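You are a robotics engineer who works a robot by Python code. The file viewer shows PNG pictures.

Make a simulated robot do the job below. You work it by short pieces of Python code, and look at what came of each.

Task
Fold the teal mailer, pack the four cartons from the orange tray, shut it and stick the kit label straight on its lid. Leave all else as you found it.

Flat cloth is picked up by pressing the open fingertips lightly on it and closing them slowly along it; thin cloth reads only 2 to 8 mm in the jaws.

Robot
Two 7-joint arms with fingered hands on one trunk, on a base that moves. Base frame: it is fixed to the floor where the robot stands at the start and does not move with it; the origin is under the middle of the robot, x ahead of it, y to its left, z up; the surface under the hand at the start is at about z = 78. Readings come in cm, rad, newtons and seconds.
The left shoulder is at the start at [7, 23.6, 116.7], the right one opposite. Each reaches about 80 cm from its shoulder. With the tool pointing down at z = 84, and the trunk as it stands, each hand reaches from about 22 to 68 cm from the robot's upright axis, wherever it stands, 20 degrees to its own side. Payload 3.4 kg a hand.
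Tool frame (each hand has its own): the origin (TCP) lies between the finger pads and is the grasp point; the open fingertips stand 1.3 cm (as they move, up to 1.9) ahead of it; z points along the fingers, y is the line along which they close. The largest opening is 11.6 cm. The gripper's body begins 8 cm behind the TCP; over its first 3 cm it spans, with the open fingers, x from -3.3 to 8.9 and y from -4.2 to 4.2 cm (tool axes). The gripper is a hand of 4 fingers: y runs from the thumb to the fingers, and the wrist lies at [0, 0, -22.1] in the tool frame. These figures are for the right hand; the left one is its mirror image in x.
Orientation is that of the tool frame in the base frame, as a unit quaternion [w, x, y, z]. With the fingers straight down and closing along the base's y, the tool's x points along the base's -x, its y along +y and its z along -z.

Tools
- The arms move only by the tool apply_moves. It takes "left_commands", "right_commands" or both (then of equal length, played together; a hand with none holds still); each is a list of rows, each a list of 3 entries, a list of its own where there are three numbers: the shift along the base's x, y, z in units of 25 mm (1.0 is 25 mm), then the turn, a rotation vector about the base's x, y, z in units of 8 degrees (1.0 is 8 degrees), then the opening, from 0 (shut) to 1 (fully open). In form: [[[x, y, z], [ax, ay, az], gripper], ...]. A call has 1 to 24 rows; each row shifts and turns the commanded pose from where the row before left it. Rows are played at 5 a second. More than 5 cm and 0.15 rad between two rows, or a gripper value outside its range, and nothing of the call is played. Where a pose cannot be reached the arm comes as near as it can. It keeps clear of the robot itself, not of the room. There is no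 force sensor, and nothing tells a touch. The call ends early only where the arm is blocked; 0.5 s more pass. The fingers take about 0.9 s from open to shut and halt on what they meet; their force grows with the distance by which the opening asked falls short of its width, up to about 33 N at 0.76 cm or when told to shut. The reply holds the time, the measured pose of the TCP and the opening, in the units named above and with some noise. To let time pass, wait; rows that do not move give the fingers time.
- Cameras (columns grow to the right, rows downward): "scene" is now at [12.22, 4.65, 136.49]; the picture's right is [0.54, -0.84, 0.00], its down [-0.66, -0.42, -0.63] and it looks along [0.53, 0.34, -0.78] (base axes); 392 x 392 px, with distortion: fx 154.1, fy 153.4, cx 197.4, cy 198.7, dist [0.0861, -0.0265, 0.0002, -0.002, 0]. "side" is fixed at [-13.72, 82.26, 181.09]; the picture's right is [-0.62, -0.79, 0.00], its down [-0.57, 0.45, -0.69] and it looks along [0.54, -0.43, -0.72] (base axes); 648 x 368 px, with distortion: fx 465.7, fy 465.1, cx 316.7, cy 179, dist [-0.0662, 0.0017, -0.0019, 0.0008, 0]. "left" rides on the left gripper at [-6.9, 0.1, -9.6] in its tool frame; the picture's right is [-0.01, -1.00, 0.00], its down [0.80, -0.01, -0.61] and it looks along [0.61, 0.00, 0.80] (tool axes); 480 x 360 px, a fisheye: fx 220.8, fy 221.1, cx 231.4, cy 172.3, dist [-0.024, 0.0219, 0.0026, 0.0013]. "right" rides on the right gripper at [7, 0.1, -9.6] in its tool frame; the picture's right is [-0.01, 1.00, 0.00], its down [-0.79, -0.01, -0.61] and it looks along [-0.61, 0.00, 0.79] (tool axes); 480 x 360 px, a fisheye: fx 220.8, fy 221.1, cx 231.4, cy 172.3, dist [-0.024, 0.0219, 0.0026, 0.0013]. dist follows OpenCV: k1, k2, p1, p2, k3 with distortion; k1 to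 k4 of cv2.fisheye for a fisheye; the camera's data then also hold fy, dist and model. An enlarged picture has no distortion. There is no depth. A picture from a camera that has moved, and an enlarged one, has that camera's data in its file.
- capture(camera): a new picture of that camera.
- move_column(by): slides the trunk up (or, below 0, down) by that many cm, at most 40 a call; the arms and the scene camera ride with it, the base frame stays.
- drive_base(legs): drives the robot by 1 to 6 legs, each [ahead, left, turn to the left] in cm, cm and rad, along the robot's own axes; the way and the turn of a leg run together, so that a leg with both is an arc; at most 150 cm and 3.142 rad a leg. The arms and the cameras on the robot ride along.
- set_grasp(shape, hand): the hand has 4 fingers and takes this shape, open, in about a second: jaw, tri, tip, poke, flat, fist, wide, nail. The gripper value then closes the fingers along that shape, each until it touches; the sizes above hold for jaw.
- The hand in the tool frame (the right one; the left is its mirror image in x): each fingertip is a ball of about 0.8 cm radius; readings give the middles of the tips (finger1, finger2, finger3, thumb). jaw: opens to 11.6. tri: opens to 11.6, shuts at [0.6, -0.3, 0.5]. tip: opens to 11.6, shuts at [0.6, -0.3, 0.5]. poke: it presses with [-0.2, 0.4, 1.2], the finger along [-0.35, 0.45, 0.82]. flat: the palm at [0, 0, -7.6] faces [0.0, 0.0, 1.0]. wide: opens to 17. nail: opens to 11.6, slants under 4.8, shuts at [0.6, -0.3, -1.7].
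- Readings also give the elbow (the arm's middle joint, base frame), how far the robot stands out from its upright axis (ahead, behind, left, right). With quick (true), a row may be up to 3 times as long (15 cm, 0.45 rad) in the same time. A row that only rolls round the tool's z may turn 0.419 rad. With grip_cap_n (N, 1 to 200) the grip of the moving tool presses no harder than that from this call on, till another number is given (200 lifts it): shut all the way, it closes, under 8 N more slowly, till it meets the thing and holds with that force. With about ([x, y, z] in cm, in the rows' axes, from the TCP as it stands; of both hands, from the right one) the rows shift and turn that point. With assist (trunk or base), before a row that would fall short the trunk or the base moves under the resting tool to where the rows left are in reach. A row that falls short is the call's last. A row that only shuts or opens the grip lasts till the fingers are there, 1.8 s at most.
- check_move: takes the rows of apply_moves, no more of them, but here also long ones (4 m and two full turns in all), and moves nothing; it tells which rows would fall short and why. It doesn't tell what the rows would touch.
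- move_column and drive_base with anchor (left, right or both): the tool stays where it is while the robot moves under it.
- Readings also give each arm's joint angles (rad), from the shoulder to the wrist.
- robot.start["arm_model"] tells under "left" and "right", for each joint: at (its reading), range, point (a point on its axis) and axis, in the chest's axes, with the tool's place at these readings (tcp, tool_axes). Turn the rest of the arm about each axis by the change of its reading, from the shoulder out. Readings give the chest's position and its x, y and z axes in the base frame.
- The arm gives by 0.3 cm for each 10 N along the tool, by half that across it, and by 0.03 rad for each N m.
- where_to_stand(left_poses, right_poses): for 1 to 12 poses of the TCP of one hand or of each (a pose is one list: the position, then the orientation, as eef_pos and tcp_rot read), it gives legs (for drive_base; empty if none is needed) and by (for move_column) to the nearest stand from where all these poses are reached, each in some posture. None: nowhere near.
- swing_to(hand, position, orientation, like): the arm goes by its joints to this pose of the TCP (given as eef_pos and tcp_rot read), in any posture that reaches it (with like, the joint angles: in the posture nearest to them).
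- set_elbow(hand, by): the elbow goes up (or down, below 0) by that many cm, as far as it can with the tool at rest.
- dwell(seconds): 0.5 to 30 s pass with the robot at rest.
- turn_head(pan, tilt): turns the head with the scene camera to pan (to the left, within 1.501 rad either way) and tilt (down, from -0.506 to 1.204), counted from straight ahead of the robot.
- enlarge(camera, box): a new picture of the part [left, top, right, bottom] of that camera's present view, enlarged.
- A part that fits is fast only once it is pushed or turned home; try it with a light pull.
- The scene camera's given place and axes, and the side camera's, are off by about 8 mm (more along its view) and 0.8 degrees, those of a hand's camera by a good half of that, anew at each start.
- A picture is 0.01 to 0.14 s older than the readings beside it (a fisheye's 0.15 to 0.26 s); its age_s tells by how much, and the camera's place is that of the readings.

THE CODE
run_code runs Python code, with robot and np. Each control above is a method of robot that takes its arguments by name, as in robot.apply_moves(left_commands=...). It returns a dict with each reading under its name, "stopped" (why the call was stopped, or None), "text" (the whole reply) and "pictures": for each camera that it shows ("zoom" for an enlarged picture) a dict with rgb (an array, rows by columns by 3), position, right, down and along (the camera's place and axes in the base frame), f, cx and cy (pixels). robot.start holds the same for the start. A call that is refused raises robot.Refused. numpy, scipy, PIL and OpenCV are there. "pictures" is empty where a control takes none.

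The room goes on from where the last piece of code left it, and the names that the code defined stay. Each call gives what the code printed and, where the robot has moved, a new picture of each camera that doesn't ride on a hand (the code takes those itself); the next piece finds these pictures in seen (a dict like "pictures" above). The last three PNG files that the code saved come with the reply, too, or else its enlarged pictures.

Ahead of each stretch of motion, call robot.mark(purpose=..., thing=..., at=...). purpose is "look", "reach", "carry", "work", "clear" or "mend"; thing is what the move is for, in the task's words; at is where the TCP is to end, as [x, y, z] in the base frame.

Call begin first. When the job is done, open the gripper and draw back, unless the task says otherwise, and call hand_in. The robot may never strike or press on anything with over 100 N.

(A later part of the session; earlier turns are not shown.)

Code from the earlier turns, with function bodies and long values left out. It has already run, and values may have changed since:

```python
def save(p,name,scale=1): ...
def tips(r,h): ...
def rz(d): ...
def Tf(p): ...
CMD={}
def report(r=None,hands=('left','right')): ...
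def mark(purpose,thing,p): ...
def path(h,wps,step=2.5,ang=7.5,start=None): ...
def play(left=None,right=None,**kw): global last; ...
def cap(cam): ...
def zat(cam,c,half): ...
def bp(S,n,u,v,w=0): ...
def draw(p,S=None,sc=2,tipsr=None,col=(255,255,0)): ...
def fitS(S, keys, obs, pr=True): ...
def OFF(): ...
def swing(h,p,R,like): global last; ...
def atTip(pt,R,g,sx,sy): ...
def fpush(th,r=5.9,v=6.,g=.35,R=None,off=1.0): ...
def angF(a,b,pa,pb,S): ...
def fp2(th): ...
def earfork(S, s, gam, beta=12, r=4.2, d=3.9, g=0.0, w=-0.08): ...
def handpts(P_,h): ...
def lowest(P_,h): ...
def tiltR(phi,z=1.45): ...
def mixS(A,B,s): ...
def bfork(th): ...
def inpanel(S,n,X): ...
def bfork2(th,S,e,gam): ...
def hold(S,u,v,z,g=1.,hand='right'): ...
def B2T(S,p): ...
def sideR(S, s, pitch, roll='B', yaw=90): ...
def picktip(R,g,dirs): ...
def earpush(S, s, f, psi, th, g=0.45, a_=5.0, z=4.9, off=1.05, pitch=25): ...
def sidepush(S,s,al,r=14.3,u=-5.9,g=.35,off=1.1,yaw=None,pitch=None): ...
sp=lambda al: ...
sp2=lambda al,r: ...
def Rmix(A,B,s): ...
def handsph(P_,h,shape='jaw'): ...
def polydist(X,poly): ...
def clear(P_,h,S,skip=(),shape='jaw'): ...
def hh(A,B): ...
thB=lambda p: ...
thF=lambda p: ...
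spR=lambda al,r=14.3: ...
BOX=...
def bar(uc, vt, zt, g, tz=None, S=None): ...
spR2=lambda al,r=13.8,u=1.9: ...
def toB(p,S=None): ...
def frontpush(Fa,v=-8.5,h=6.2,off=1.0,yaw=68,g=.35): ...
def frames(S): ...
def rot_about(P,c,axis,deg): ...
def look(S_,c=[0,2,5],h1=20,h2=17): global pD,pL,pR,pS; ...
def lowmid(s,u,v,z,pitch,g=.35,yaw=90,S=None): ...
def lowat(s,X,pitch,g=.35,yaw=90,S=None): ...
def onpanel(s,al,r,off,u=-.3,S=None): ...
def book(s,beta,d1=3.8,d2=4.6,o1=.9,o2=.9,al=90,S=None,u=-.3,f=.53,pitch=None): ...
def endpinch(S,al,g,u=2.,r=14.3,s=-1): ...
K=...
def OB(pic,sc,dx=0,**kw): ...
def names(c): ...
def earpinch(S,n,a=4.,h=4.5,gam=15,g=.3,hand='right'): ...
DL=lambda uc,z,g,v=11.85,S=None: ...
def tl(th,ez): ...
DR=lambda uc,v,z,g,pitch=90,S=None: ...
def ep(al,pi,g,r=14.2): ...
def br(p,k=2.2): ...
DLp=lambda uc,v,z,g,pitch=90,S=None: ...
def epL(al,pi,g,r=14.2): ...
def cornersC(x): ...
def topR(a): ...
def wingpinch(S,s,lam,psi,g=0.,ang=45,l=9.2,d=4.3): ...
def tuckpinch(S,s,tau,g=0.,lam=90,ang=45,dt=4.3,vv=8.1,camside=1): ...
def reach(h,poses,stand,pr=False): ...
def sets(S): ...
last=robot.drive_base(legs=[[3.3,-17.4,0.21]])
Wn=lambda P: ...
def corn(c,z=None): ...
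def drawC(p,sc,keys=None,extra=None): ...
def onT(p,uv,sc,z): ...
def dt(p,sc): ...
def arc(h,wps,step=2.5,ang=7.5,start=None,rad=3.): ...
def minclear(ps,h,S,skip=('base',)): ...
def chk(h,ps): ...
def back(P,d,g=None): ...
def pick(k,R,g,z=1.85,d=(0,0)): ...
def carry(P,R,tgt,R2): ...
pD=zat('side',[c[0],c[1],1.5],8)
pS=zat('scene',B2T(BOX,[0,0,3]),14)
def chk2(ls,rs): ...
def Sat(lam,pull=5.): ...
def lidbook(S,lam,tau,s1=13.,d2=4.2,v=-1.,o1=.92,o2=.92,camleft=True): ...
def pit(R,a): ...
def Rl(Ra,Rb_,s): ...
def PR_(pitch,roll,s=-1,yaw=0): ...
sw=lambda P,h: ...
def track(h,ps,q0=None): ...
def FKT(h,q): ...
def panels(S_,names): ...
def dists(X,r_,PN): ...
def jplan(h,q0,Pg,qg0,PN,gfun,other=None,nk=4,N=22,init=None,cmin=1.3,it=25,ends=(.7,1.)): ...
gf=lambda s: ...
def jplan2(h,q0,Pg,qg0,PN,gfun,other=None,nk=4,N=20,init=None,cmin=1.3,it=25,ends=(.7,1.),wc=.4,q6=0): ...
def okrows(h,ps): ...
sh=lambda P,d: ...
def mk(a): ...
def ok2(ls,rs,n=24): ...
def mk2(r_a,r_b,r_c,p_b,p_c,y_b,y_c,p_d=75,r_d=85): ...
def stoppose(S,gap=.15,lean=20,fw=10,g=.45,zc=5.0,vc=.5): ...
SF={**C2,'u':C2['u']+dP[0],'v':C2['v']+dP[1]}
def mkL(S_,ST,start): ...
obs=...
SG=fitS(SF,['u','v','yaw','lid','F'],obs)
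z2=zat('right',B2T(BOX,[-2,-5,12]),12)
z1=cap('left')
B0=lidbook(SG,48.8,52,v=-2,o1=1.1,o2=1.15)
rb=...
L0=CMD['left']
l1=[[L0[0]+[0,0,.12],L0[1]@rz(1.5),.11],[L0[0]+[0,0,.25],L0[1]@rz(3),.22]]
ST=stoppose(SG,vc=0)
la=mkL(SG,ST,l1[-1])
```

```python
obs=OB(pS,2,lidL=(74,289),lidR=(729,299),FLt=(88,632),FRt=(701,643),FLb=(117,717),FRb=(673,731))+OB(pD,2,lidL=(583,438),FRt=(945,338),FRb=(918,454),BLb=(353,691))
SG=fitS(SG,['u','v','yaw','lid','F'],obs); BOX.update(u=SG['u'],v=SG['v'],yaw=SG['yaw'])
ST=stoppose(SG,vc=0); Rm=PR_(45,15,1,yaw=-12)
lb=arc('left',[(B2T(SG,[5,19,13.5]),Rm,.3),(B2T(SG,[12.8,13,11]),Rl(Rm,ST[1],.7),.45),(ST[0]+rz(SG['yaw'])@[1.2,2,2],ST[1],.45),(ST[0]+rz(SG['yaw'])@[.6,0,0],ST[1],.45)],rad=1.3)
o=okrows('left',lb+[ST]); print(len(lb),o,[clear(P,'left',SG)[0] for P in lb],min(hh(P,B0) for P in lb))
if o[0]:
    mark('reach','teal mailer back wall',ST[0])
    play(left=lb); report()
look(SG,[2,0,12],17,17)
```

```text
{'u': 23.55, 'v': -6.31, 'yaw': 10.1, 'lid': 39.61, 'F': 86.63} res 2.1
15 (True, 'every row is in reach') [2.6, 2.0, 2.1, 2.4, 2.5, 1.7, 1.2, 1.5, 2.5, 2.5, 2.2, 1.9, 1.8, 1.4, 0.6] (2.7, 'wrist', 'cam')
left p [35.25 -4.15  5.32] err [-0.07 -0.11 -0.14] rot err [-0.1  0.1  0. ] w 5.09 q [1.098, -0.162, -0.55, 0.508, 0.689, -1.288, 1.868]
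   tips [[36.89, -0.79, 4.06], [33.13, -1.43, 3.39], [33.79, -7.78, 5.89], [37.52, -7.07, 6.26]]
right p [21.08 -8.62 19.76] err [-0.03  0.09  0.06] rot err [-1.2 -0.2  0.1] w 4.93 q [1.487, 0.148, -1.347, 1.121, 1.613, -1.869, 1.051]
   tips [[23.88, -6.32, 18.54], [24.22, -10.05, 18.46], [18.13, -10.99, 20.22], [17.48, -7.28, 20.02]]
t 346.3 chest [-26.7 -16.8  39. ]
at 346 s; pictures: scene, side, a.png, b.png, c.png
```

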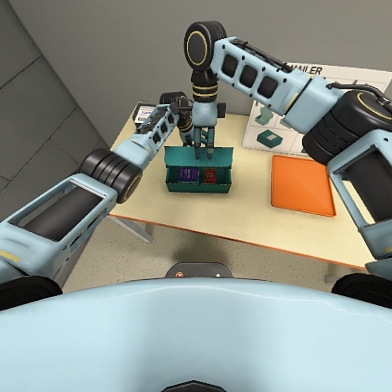

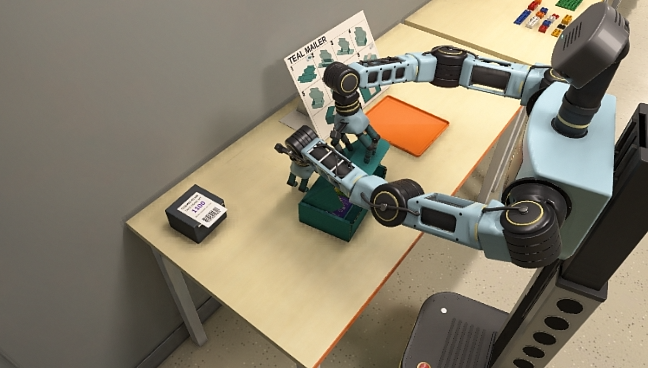

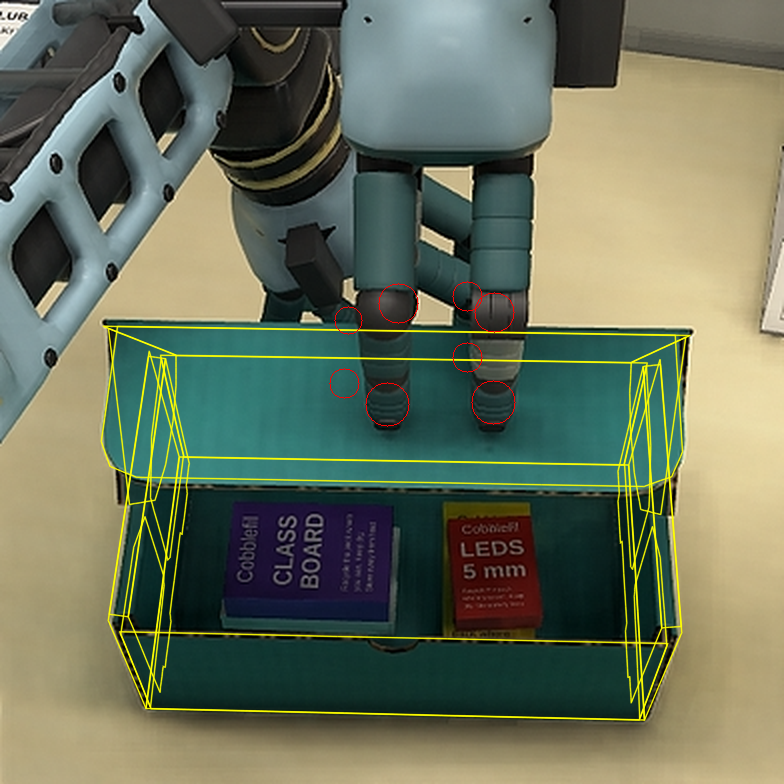

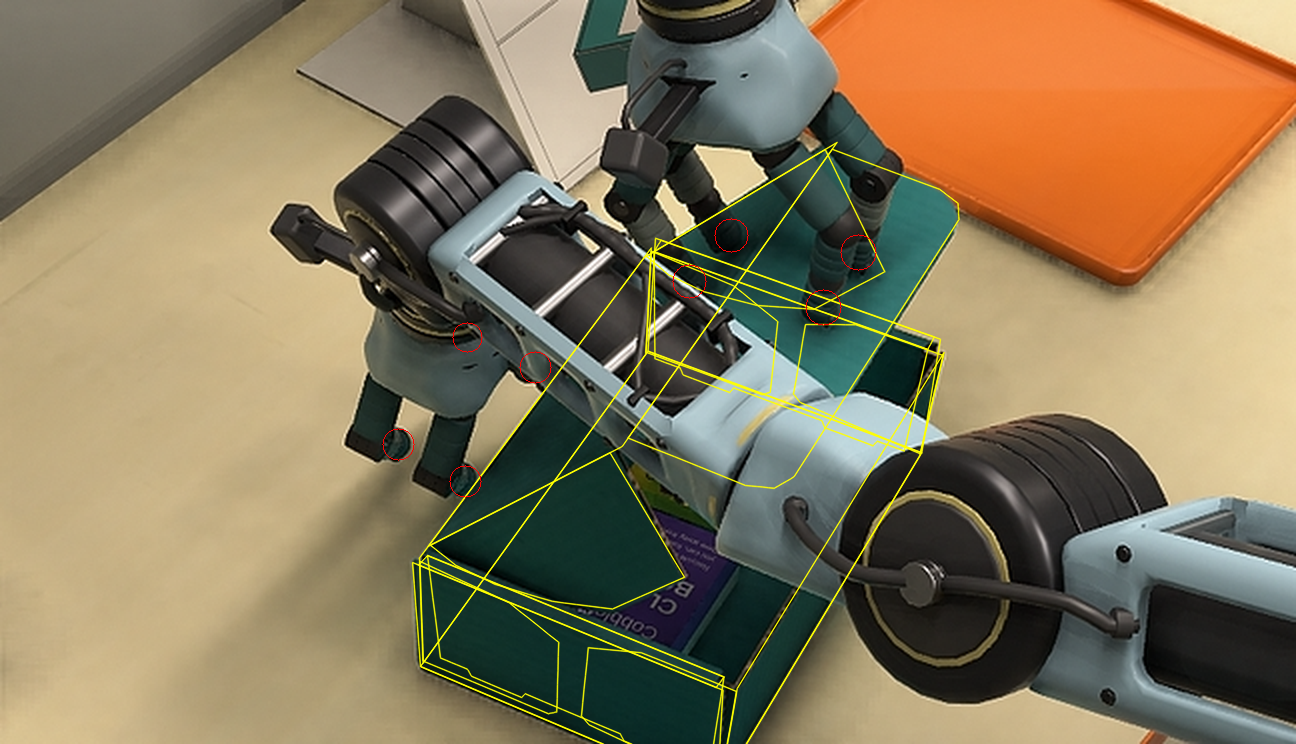

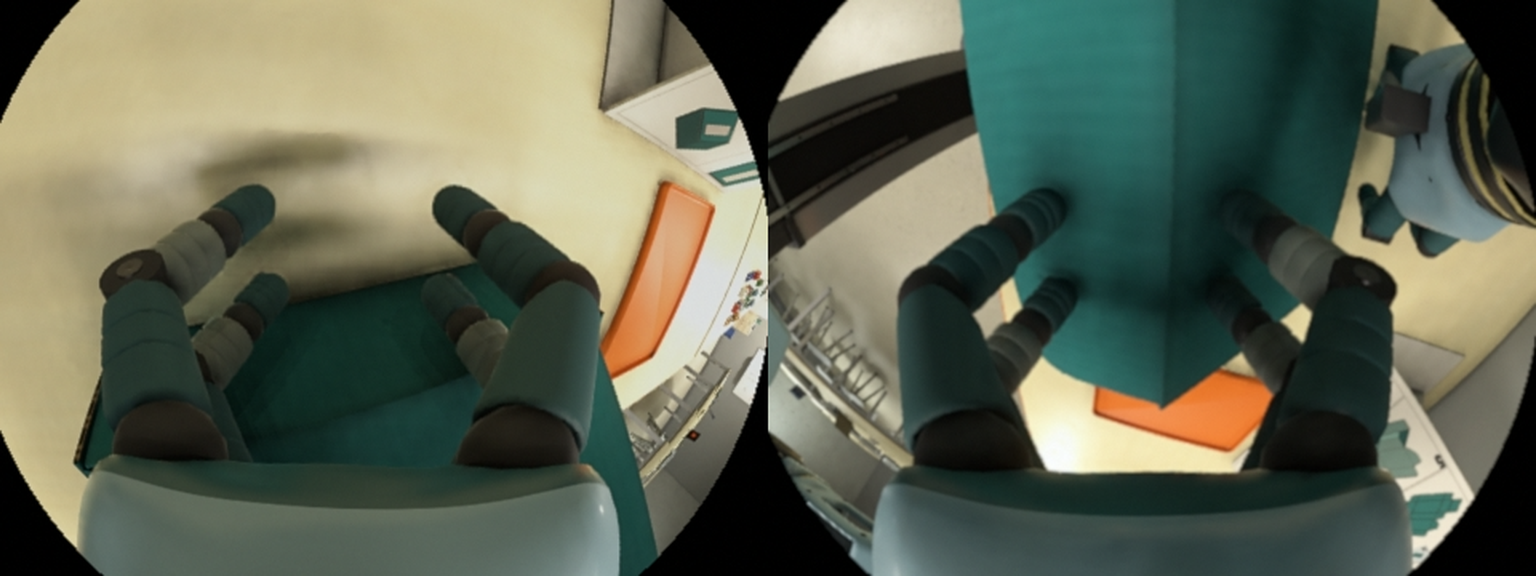

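```python
from scipy.optimize import brentq
G0=CMD['right'][2]; print(G0)
def lb2(lam,tau,d2=4.1,o1=1.0,o2=1.0,g=G0):
    s1=brentq(lambda s:lidbook(SG,lam,tau,s1=s,d2=d2,v=-2,o1=o1,o2=o2)[2]-g,8,14.6)
    P=lidbook(SG,lam,tau,s1=s1,d2=d2,v=-2,o1=o1,o2=o2); P[2]=g; return P,s1
seq=[(48.5,58),(47,66),(45,74),(43,82),(41,89),(39,96),(37,102),(35,106),(33,108),(31,108)]
pr=[lb2(*a)[0] for a in seq]; print([round(lb2(*a)[1],1) for a in seq])
pl=path('left',[(ST[0],ST[1],.45,2)])
print(ok2(pl,pr+[lb2(*a)[0] for a in ((27,108),(21,102))]),[hh(ST,P)[0] for P in pr])
mark('work','teal mailer lid',pr[-1][0])
play(left=pl,right=pr); report()
C3={**SG,'lid':90-31-.5,'tuck':108}
look(C3,[-1,0,10],14,14)
```

```text
0.43158788695440714
[12.7, 12.6, 12.4, 12.1, 11.8, 11.4, 11.1, 10.8, 10.6, 10.6]
(True, 'every row is in reach\nleft ') [2.8, 3.8, 4.1, 4.2, 4.3, 4.4, 4.4, 4.5, 4.6, 4.9]
left p [34.84 -4.27  5.57] err [ 0.11 -0.13  0.11] rot err [-0.2  0.1  0. ] w 5.15 q [1.042, -0.134, -0.557, 0.614, 0.679, -1.321, 1.899]
   tips [[36.47, -0.92, 4.3], [32.72, -1.56, 3.64], [33.49, -7.98, 5.95], [37.11, -7.2, 6.52]]
right p [19.83 -8.87 13.68] err [-0.1   0.12  0.21] rot err [-0.8 -0.2 -0.3] w 4.98 q [1.408, 0.389, -1.555, 1.845, 1.042, -1.553, 1.497]
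   tips [[22.69, -6.48, 14.52], [23.39, -10.2, 14.43], [17.27, -11.24, 12.12], [16.7, -7.62, 11.99]]
t 349.6 chest [-26.9 -16.8  39.1]
at 350 s; pictures: scene, side, a.png, b.png, c.png
```

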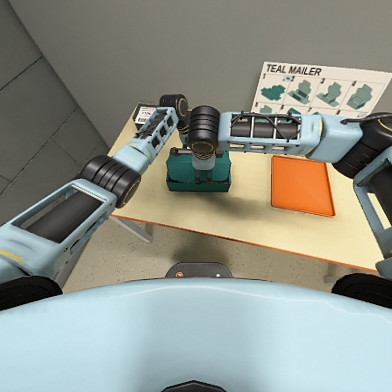

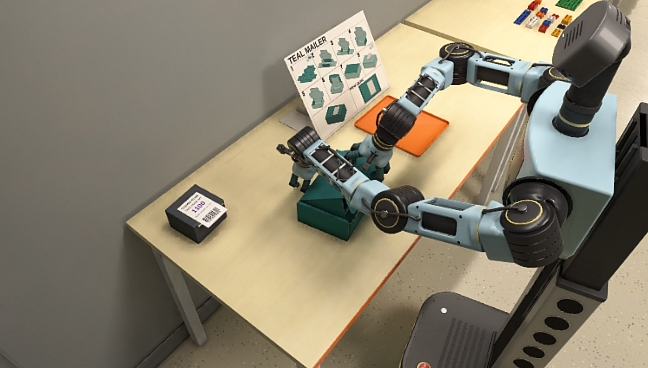

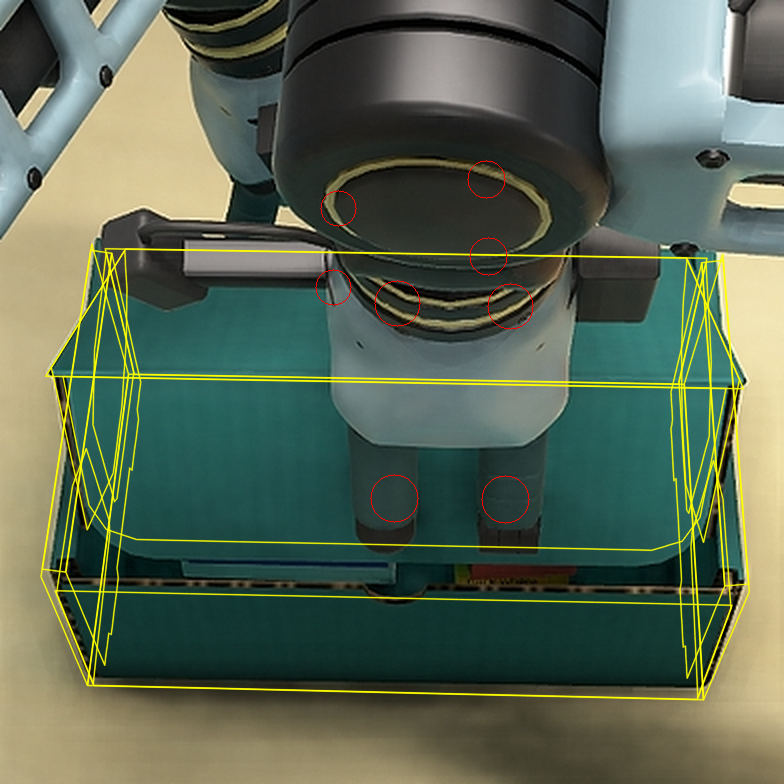

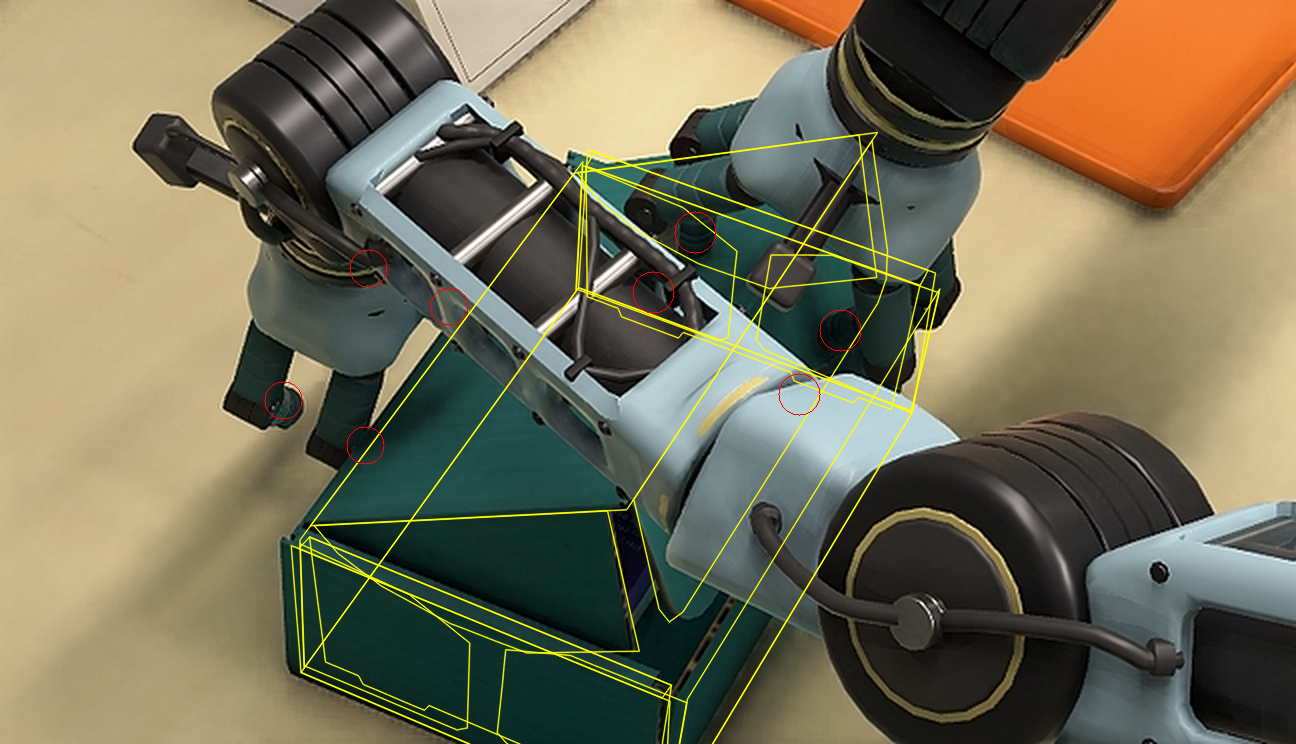

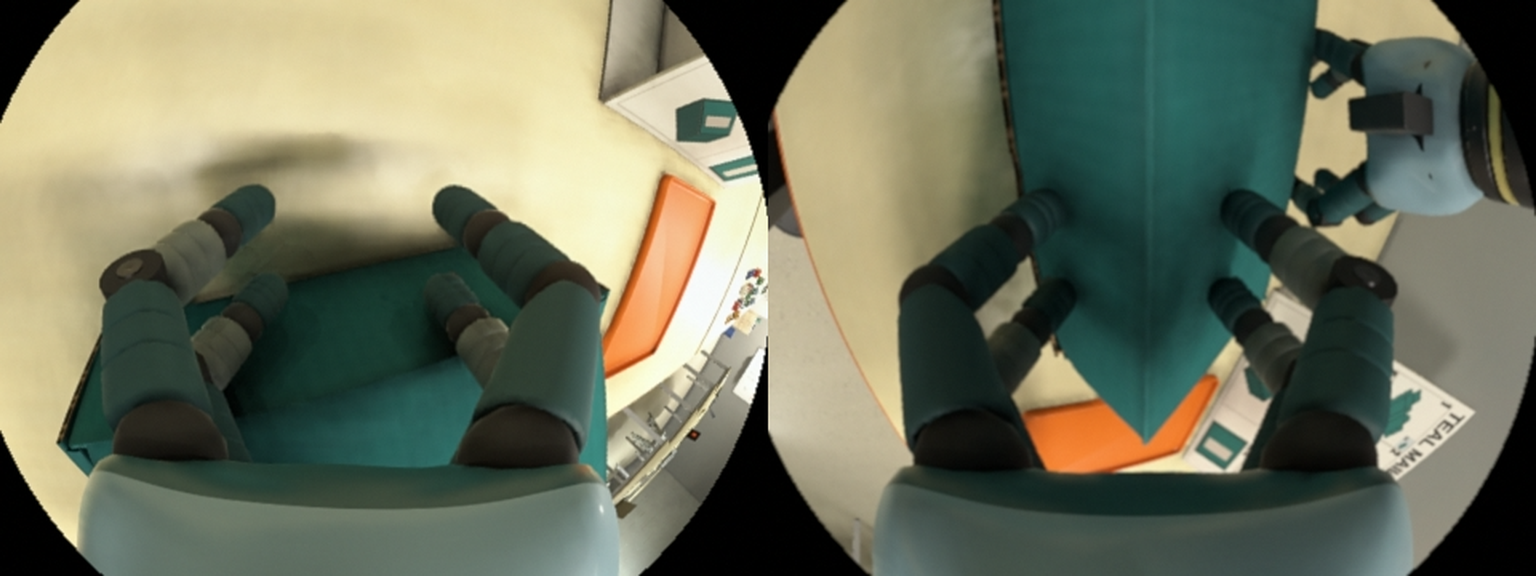

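```python
obs=OB(pS,2,lidL=(50,375),lidR=(743,384),FLt=(58,580),FRt=(730,591),FLb=(90,675),FRb=(703,687),tL=(137,555),tR=(653,565))+OB(pD,2,lidL=(627,510),BLb=(291,673))
C3=fitS(C3,['u','v','yaw','lid','F','tuck'],obs); BOX.update(u=C3['u'],v=C3['v'],yaw=C3['yaw'])
print('tuck tip',toB(bp(C3,'tuck',37.35,0),C3).round(2),'wall top',toB(bp(C3,'F',-15.42,0),C3).round(2),'tips',[toB(t,C3).round(2) for t in Tf(tips(last,'right'))])
print([inpanel(C3,n,Tf(tips(last,'right'))[i]).round(2) for n,i in (('lid',0),('lid',1),('tuck',2),('tuck',3))])
z3=zat('side',B2T(BOX,[-6,10,9]),5); z2=zat('right',B2T(BOX,[-7,3,9]),6)
save(draw({**z3,'rgb':br(z3)},C3,2),'b.png'); save(draw({**z2,'rgb':br(z2)},C3,2),'c.png'); save(draw({**pS,'rgb':br(pS)},C3,2),'a.png')
```

```text
{'u': 24.01, 'v': -6.24, 'yaw': 10.47, 'lid': 59.67, 'F': 86.88, 'tuck': 98.44} res 3.3
tuck tip [-7.8   0.    8.85] wall top [-8.21 -0.    7.86] tips [array([-1.35,  0.  , 14.52]), array([-1.33, -3.78, 14.43]), array([-7.53, -3.69, 12.12]), array([-7.43, -0.03, 11.99])]
[array([26.6 ,  0.  , -1.25]), array([26.54, -3.78, -1.18]), array([34.2 , -3.69, -0.95]), array([ 3.429e+01, -3.000e-02, -8.100e-01])]
at 350 s; pictures: b.png, c.png, a.png
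```

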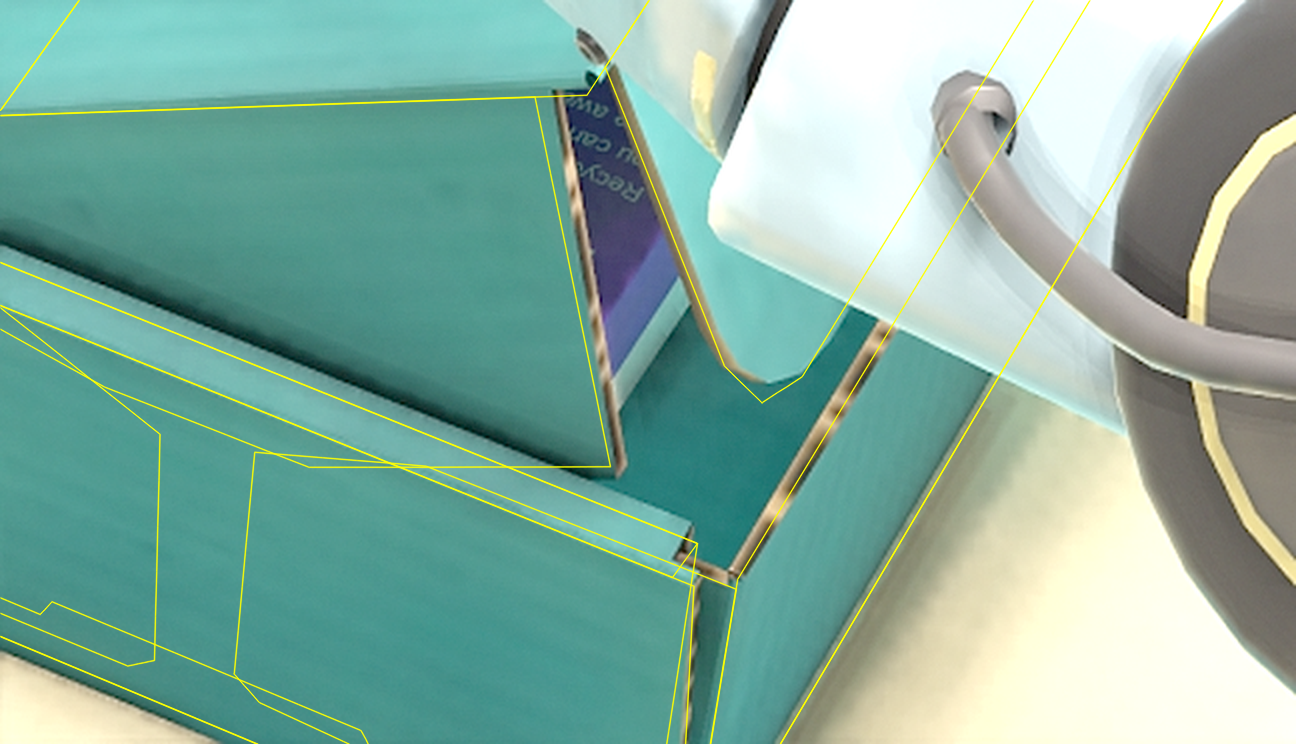

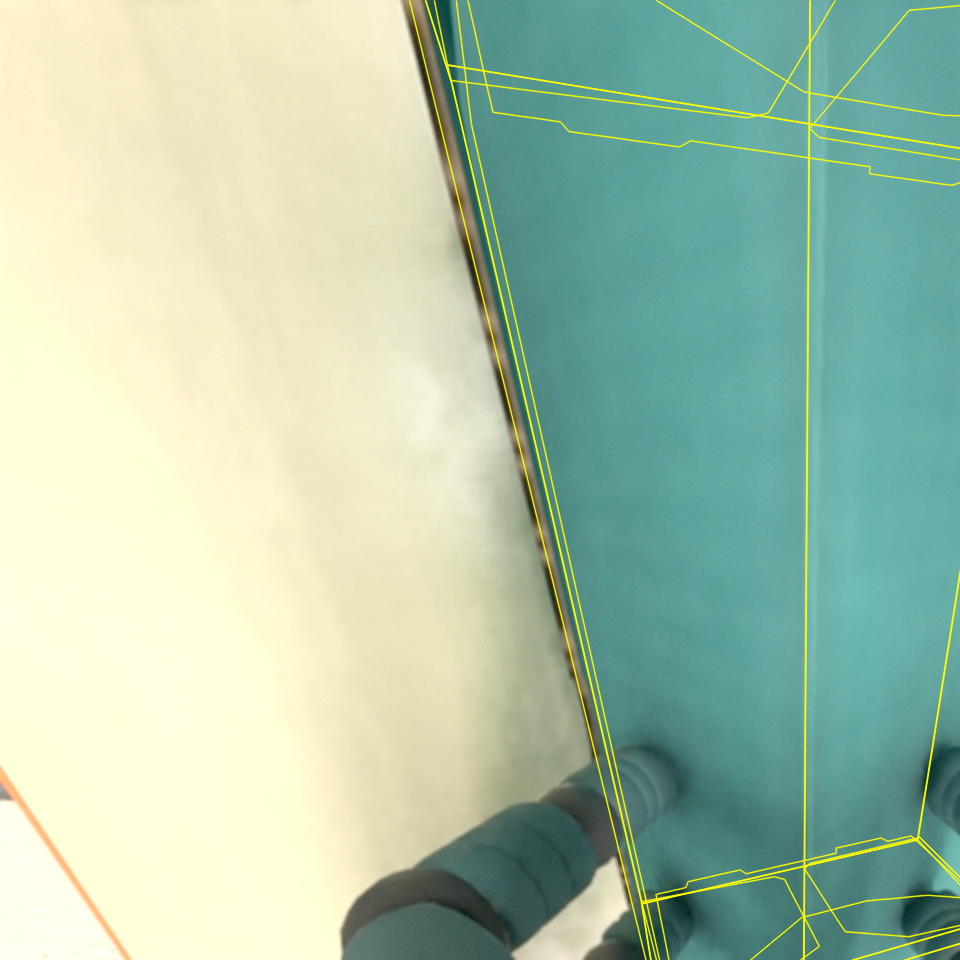

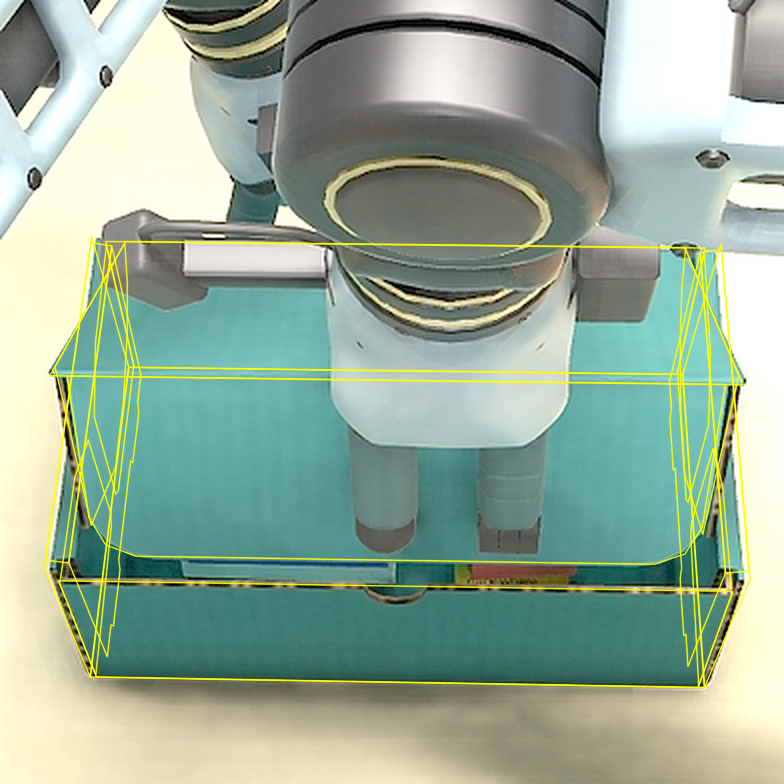

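```python
SG={**SG,**{k:C3[k] for k in ('u','v','yaw','F')}}
pr=[lb2(*a,d2=4.0)[0] for a in ((30.5,108),(29,109),(27,109),(25,108),(23,106))]
print([toB(P[0]).round(1) for P in pr],toB(CMD['right'][0]).round(1),clear(pr[-1],'right',C3,('lid','tuck','wL','wR')))
play(right=pr); report()
C3.update(lid=90-23-.5,tuck=103)
look(C3,[-1,0,9],14,14)
z3=zat('side',B2T(BOX,[-6,10,9]),5); z2=zat('right',B2T(BOX,[-7,3,9]),6)
save(br(z3),'b.png',2); save(br(z2),'c.png',2); save(draw({**pS,'rgb':br(pS)},C3,2),'a.png')
```

```text
[array([-4. , -2. , 13.4]), array([-4.1, -2. , 13. ]), array([-4.3, -2. , 12.6]), array([-4.5, -2. , 12.2]), array([-4.8, -2. , 11.9])] [-4.5 -2.  13.5] (1.2, 'F', 'tip')
left p [34.85 -4.23  5.58] err [ 0.12 -0.09  0.12] rot err [-0.2  0.2 -0. ] w 5.12 q [1.044, -0.134, -0.557, 0.614, 0.679, -1.321, 1.899]
   tips [[36.48, -0.88, 4.31], [32.72, -1.52, 3.65], [33.5, -7.94, 5.96], [37.12, -7.16, 6.52]]
right p [19.51 -9.06 11.88] err [-0.16  0.02  0.02] rot err [-0.6 -0.2 -0.5] w 4.91 q [1.379, 0.405, -1.623, 1.927, 0.869, -1.527, 1.592]
   tips [[22.24, -6.68, 13.1], [22.98, -10.39, 13.01], [17.17, -11.4, 9.98], [16.7, -7.6, 9.9]]
t 351.1 chest [-26.9 -16.8  39.1]
at 351 s; pictures: scene, side, b.png, c.png, a.png
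```

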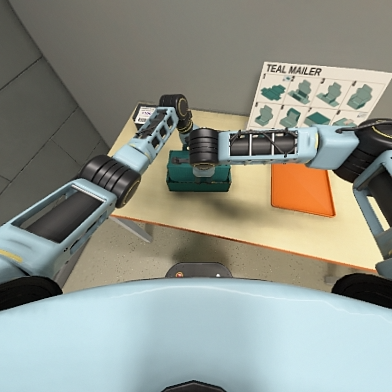

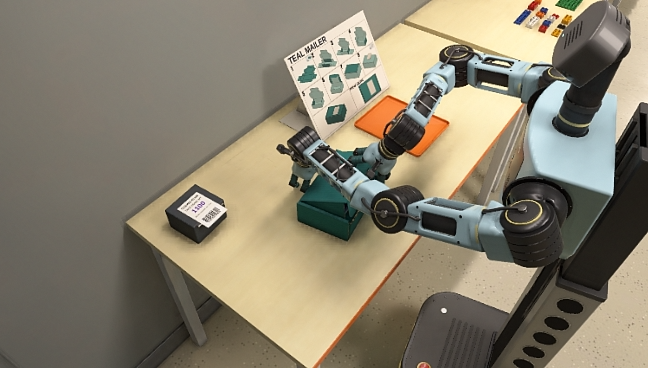

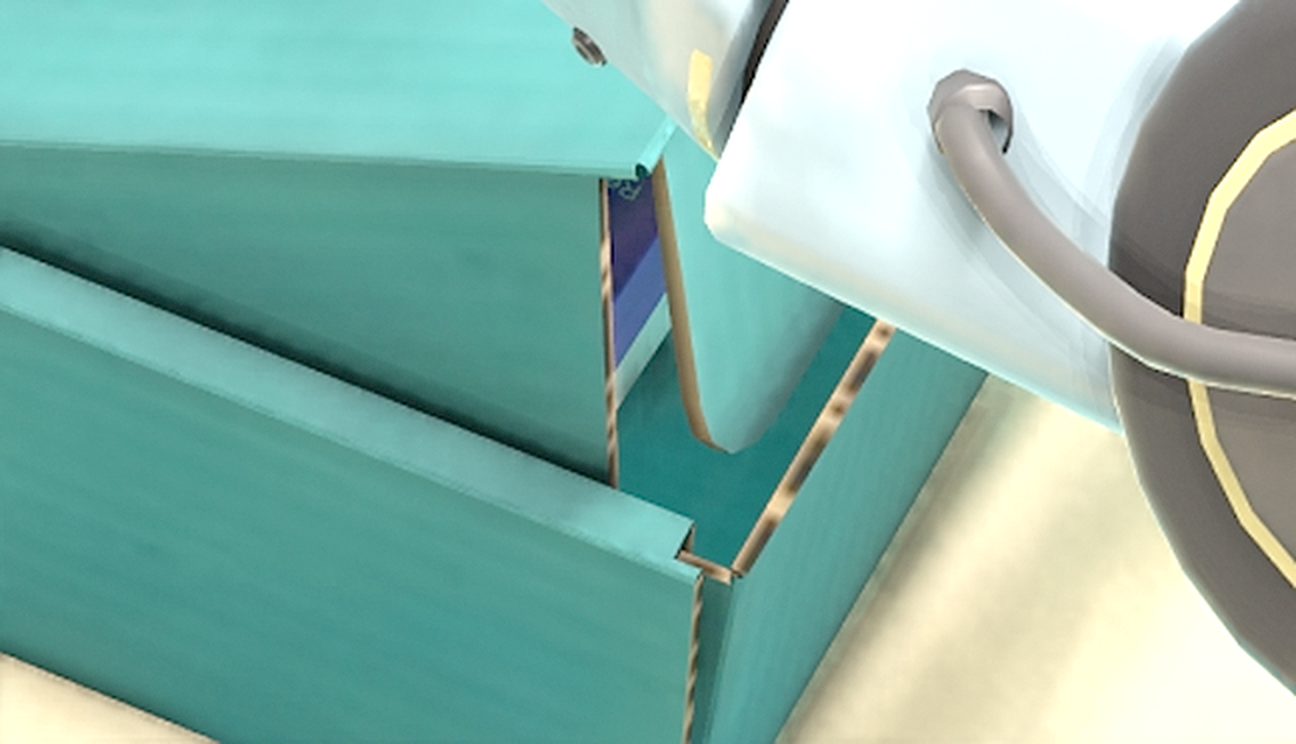

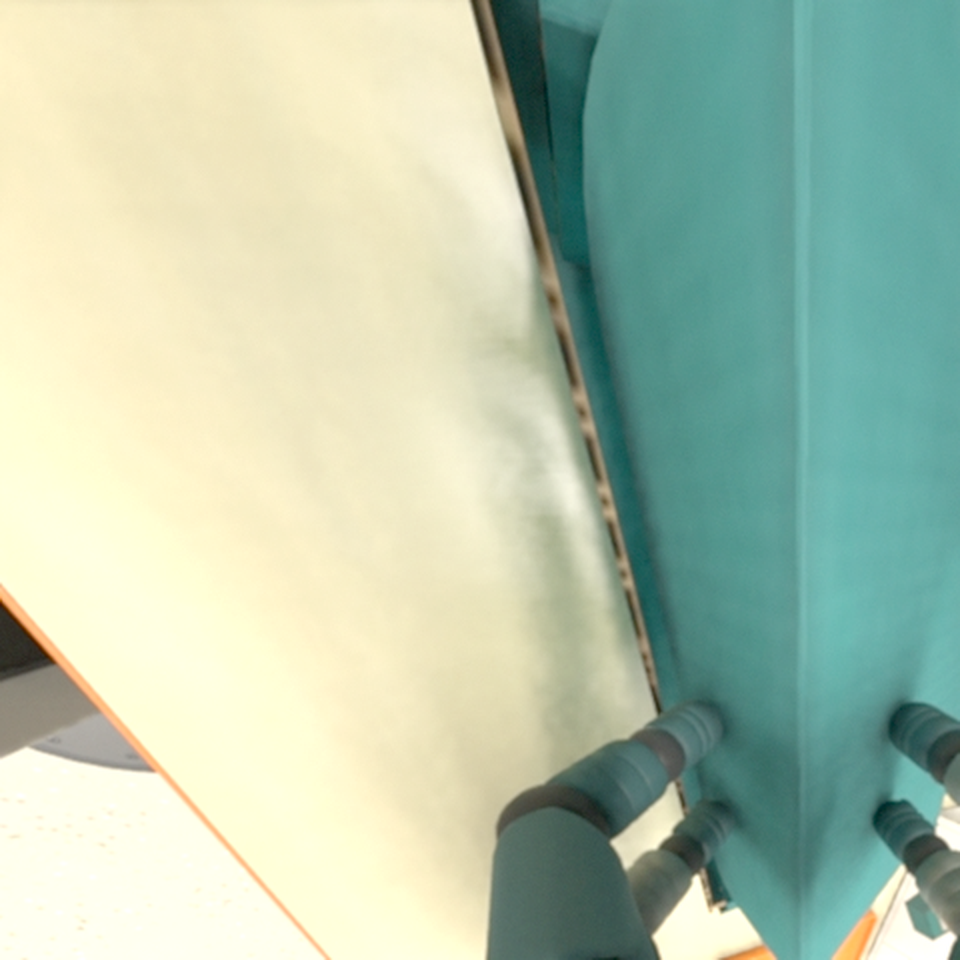

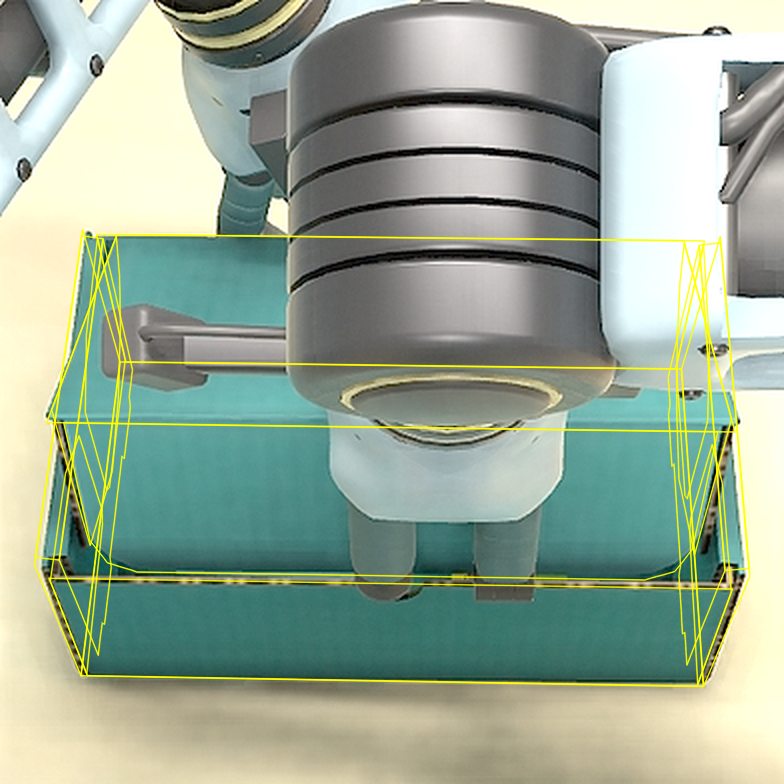

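```python
def AB(A,Bq,v=-2):
    A=B2T(SG,[A[0],v,A[1]]); Bq=B2T(SG,[Bq[0],v,Bq[1]]); y=(A-Bq)/np.linalg.norm(A-Bq); x=rz(SG['yaw'])@np.array([0,1.,0]); z=np.cross(x,y)
    return [(A+Bq)/2-.5*z,np.c_[x,y,z],float((np.linalg.norm(A-Bq)/2-.8)/5.8)]
s0=inpanel(C3,'lid',Tf(tips(last,'right'))[:2].mean(0))[0]-15.42; print(s0)
Aof=lambda l,o=1.05: np.array([7.8-s0*np.cos(np.radians(l))+o*np.sin(np.radians(l)),7.87+s0*np.sin(np.radians(l))+o*np.cos(np.radians(l))])
P1=AB(Aof(20.5),[-7.9,9.6]); P1[2]=G0
P2=AB(Aof(18),[-9.2,9.5]); P3=AB(Aof(15),[-10.2,8.6])
off=np.array([-10.2,8.6])-Aof(15)
pr=[P1,P2,P3]+[AB(Aof(l),Aof(l)+off) for l in (11,7,4,2,.5)]
print([round(P[2],3) for P in pr],[clear(P,'right',C3,('lid','tuck','wL','wR'))[0] for P in pr],okrows('right',pr))
play(right=pr); report()
C3.update(lid=89.5,tuck=86)
look(C3,[-1,0,7],14,14)
```

```text
10.799999999999999
[0.432, 0.513, 0.588, 0.588, 0.588, 0.588, 0.588, 0.588] [0.8, 0.9, 1.0, 1.1, 1.4, 1.5, 1.6, 1.6] (True, 'every row is in reach')
left p [34.85 -4.25  5.56] err [ 0.13 -0.11  0.1 ] rot err [-0.1  0.2  0.1] w 5.12 q [1.04, -0.131, -0.557, 0.627, 0.677, -1.328, 1.904]
   tips [[36.48, -0.9, 4.29], [32.72, -1.54, 3.64], [33.51, -7.97, 5.93], [37.13, -7.18, 6.5]]
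right p [17.57 -9.38  7.97] err [0.17 0.11 0.03] rot err [-0.6 -0.6 -0.3] w 6.85 q [1.328, 0.394, -1.656, 1.894, 0.915, -1.491, 1.588]
   tips [[21.34, -6.74, 9.07], [21.94, -10.48, 9.1], [14.35, -11.9, 5.93], [13.45, -8.29, 6.03]]
t 353.2 chest [-26.9 -16.8  39. ]
at 353 s; pictures: scene, side, a.png, b.png, c.png
```

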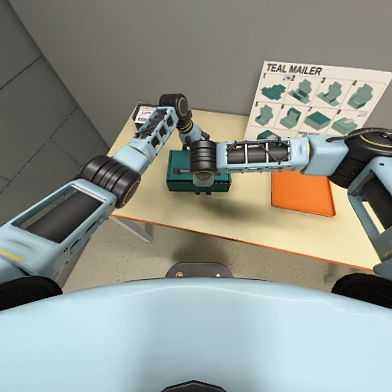

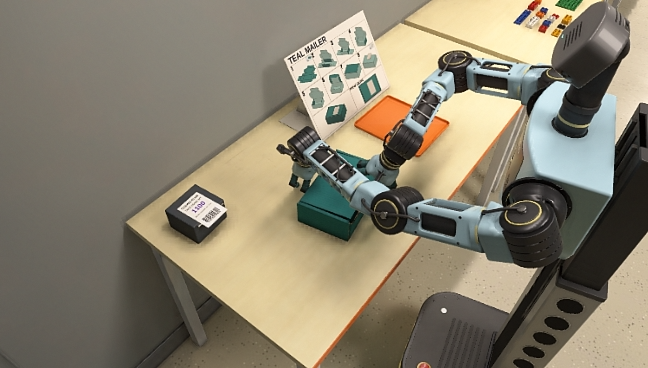

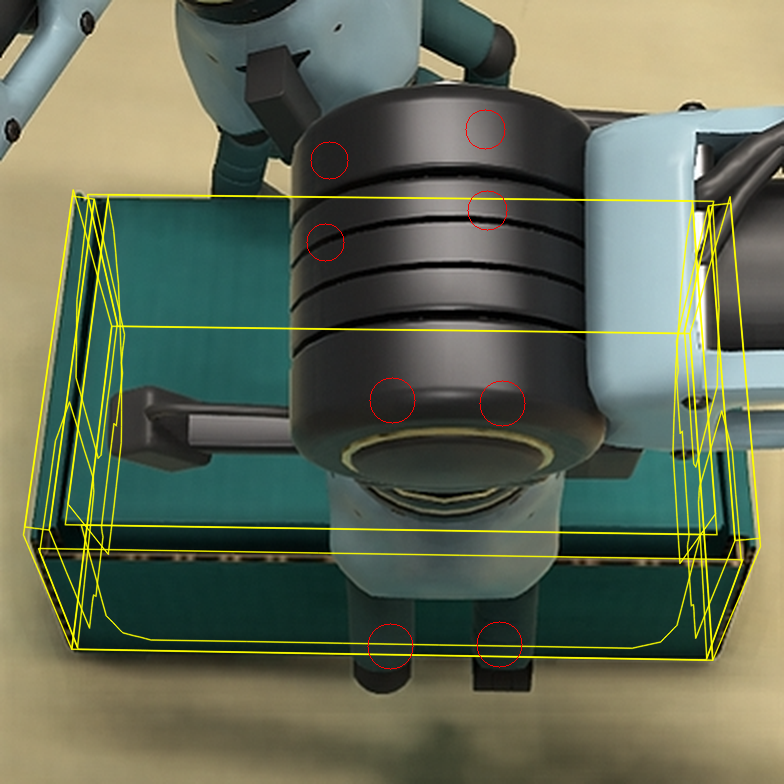

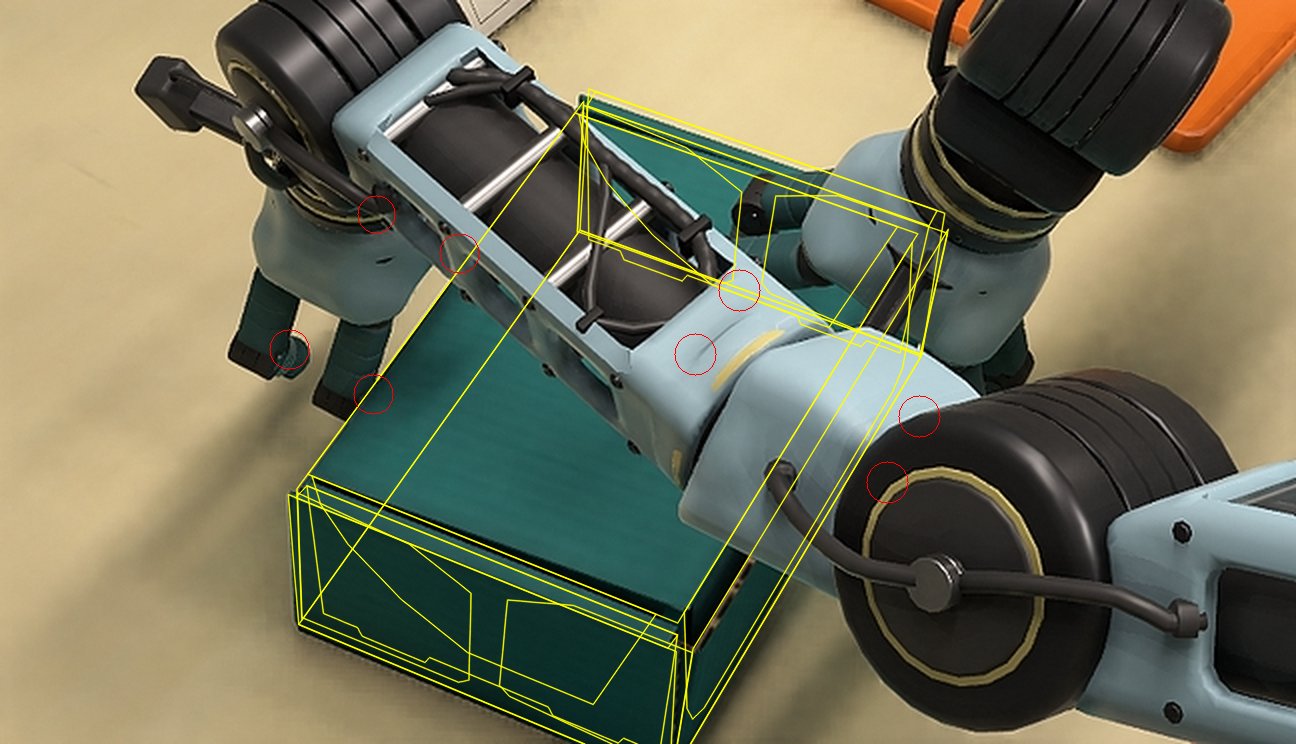

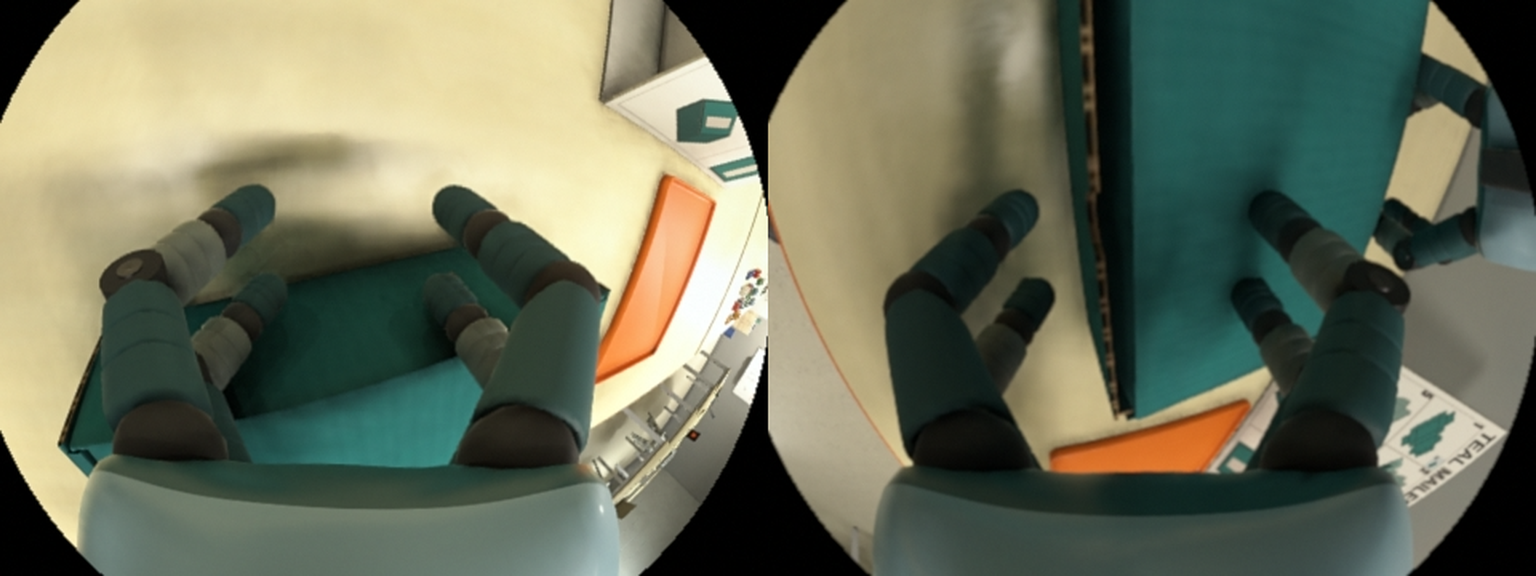

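```python
P=CMD['right']
play(right=[sh(P,np.array([0,0,-.28])),sh(P,np.array([0,0,-.28]))]); report(hands=['right'])
zA=zat('side',B2T(BOX,[-5,11,8]),4)
mark('clear','teal mailer lid',P[0]+[0,0,2])
play(right=[sh(P,np.array([0,0,z_])) for z_ in (.2,.9,2.0)]); report(hands=['right'])
look(C3,[-1,0,7],14,14)
zB=zat('side',B2T(BOX,[-5,11,8]),4)
save(np.concatenate([br(zA),br(zB)],0),'b.png',1.5)
```

```text
right p [17.46 -9.4   8.01] err [0.06 0.1  0.35] rot err [-0.6 -0.6 -0.3] w 6.78 q [1.325, 0.394, -1.66, 1.894, 0.909, -1.487, 1.59]
   tips [[21.15, -6.81, 9.08], [21.72, -10.55, 9.11], [14.24, -11.92, 5.97], [13.34, -8.31, 6.07]]
t 353.8 chest [-26.9 -16.8  39. ]
right p [17.43 -9.42  9.91] err [ 0.04  0.08 -0.03] rot err [-0.8 -0.1 -0.3] w 6.79 q [1.351, 0.403, -1.621, 1.916, 0.953, -1.527, 1.578]
   tips [[21.05, -6.81, 10.86], [21.77, -10.51, 11.02], [14.2, -11.95, 7.9], [13.3, -8.34, 8.0]]
t 354.9 chest [-26.9 -16.8  39. ]
at 355 s; pictures: scene, side, a.png, c.png, b.png
```

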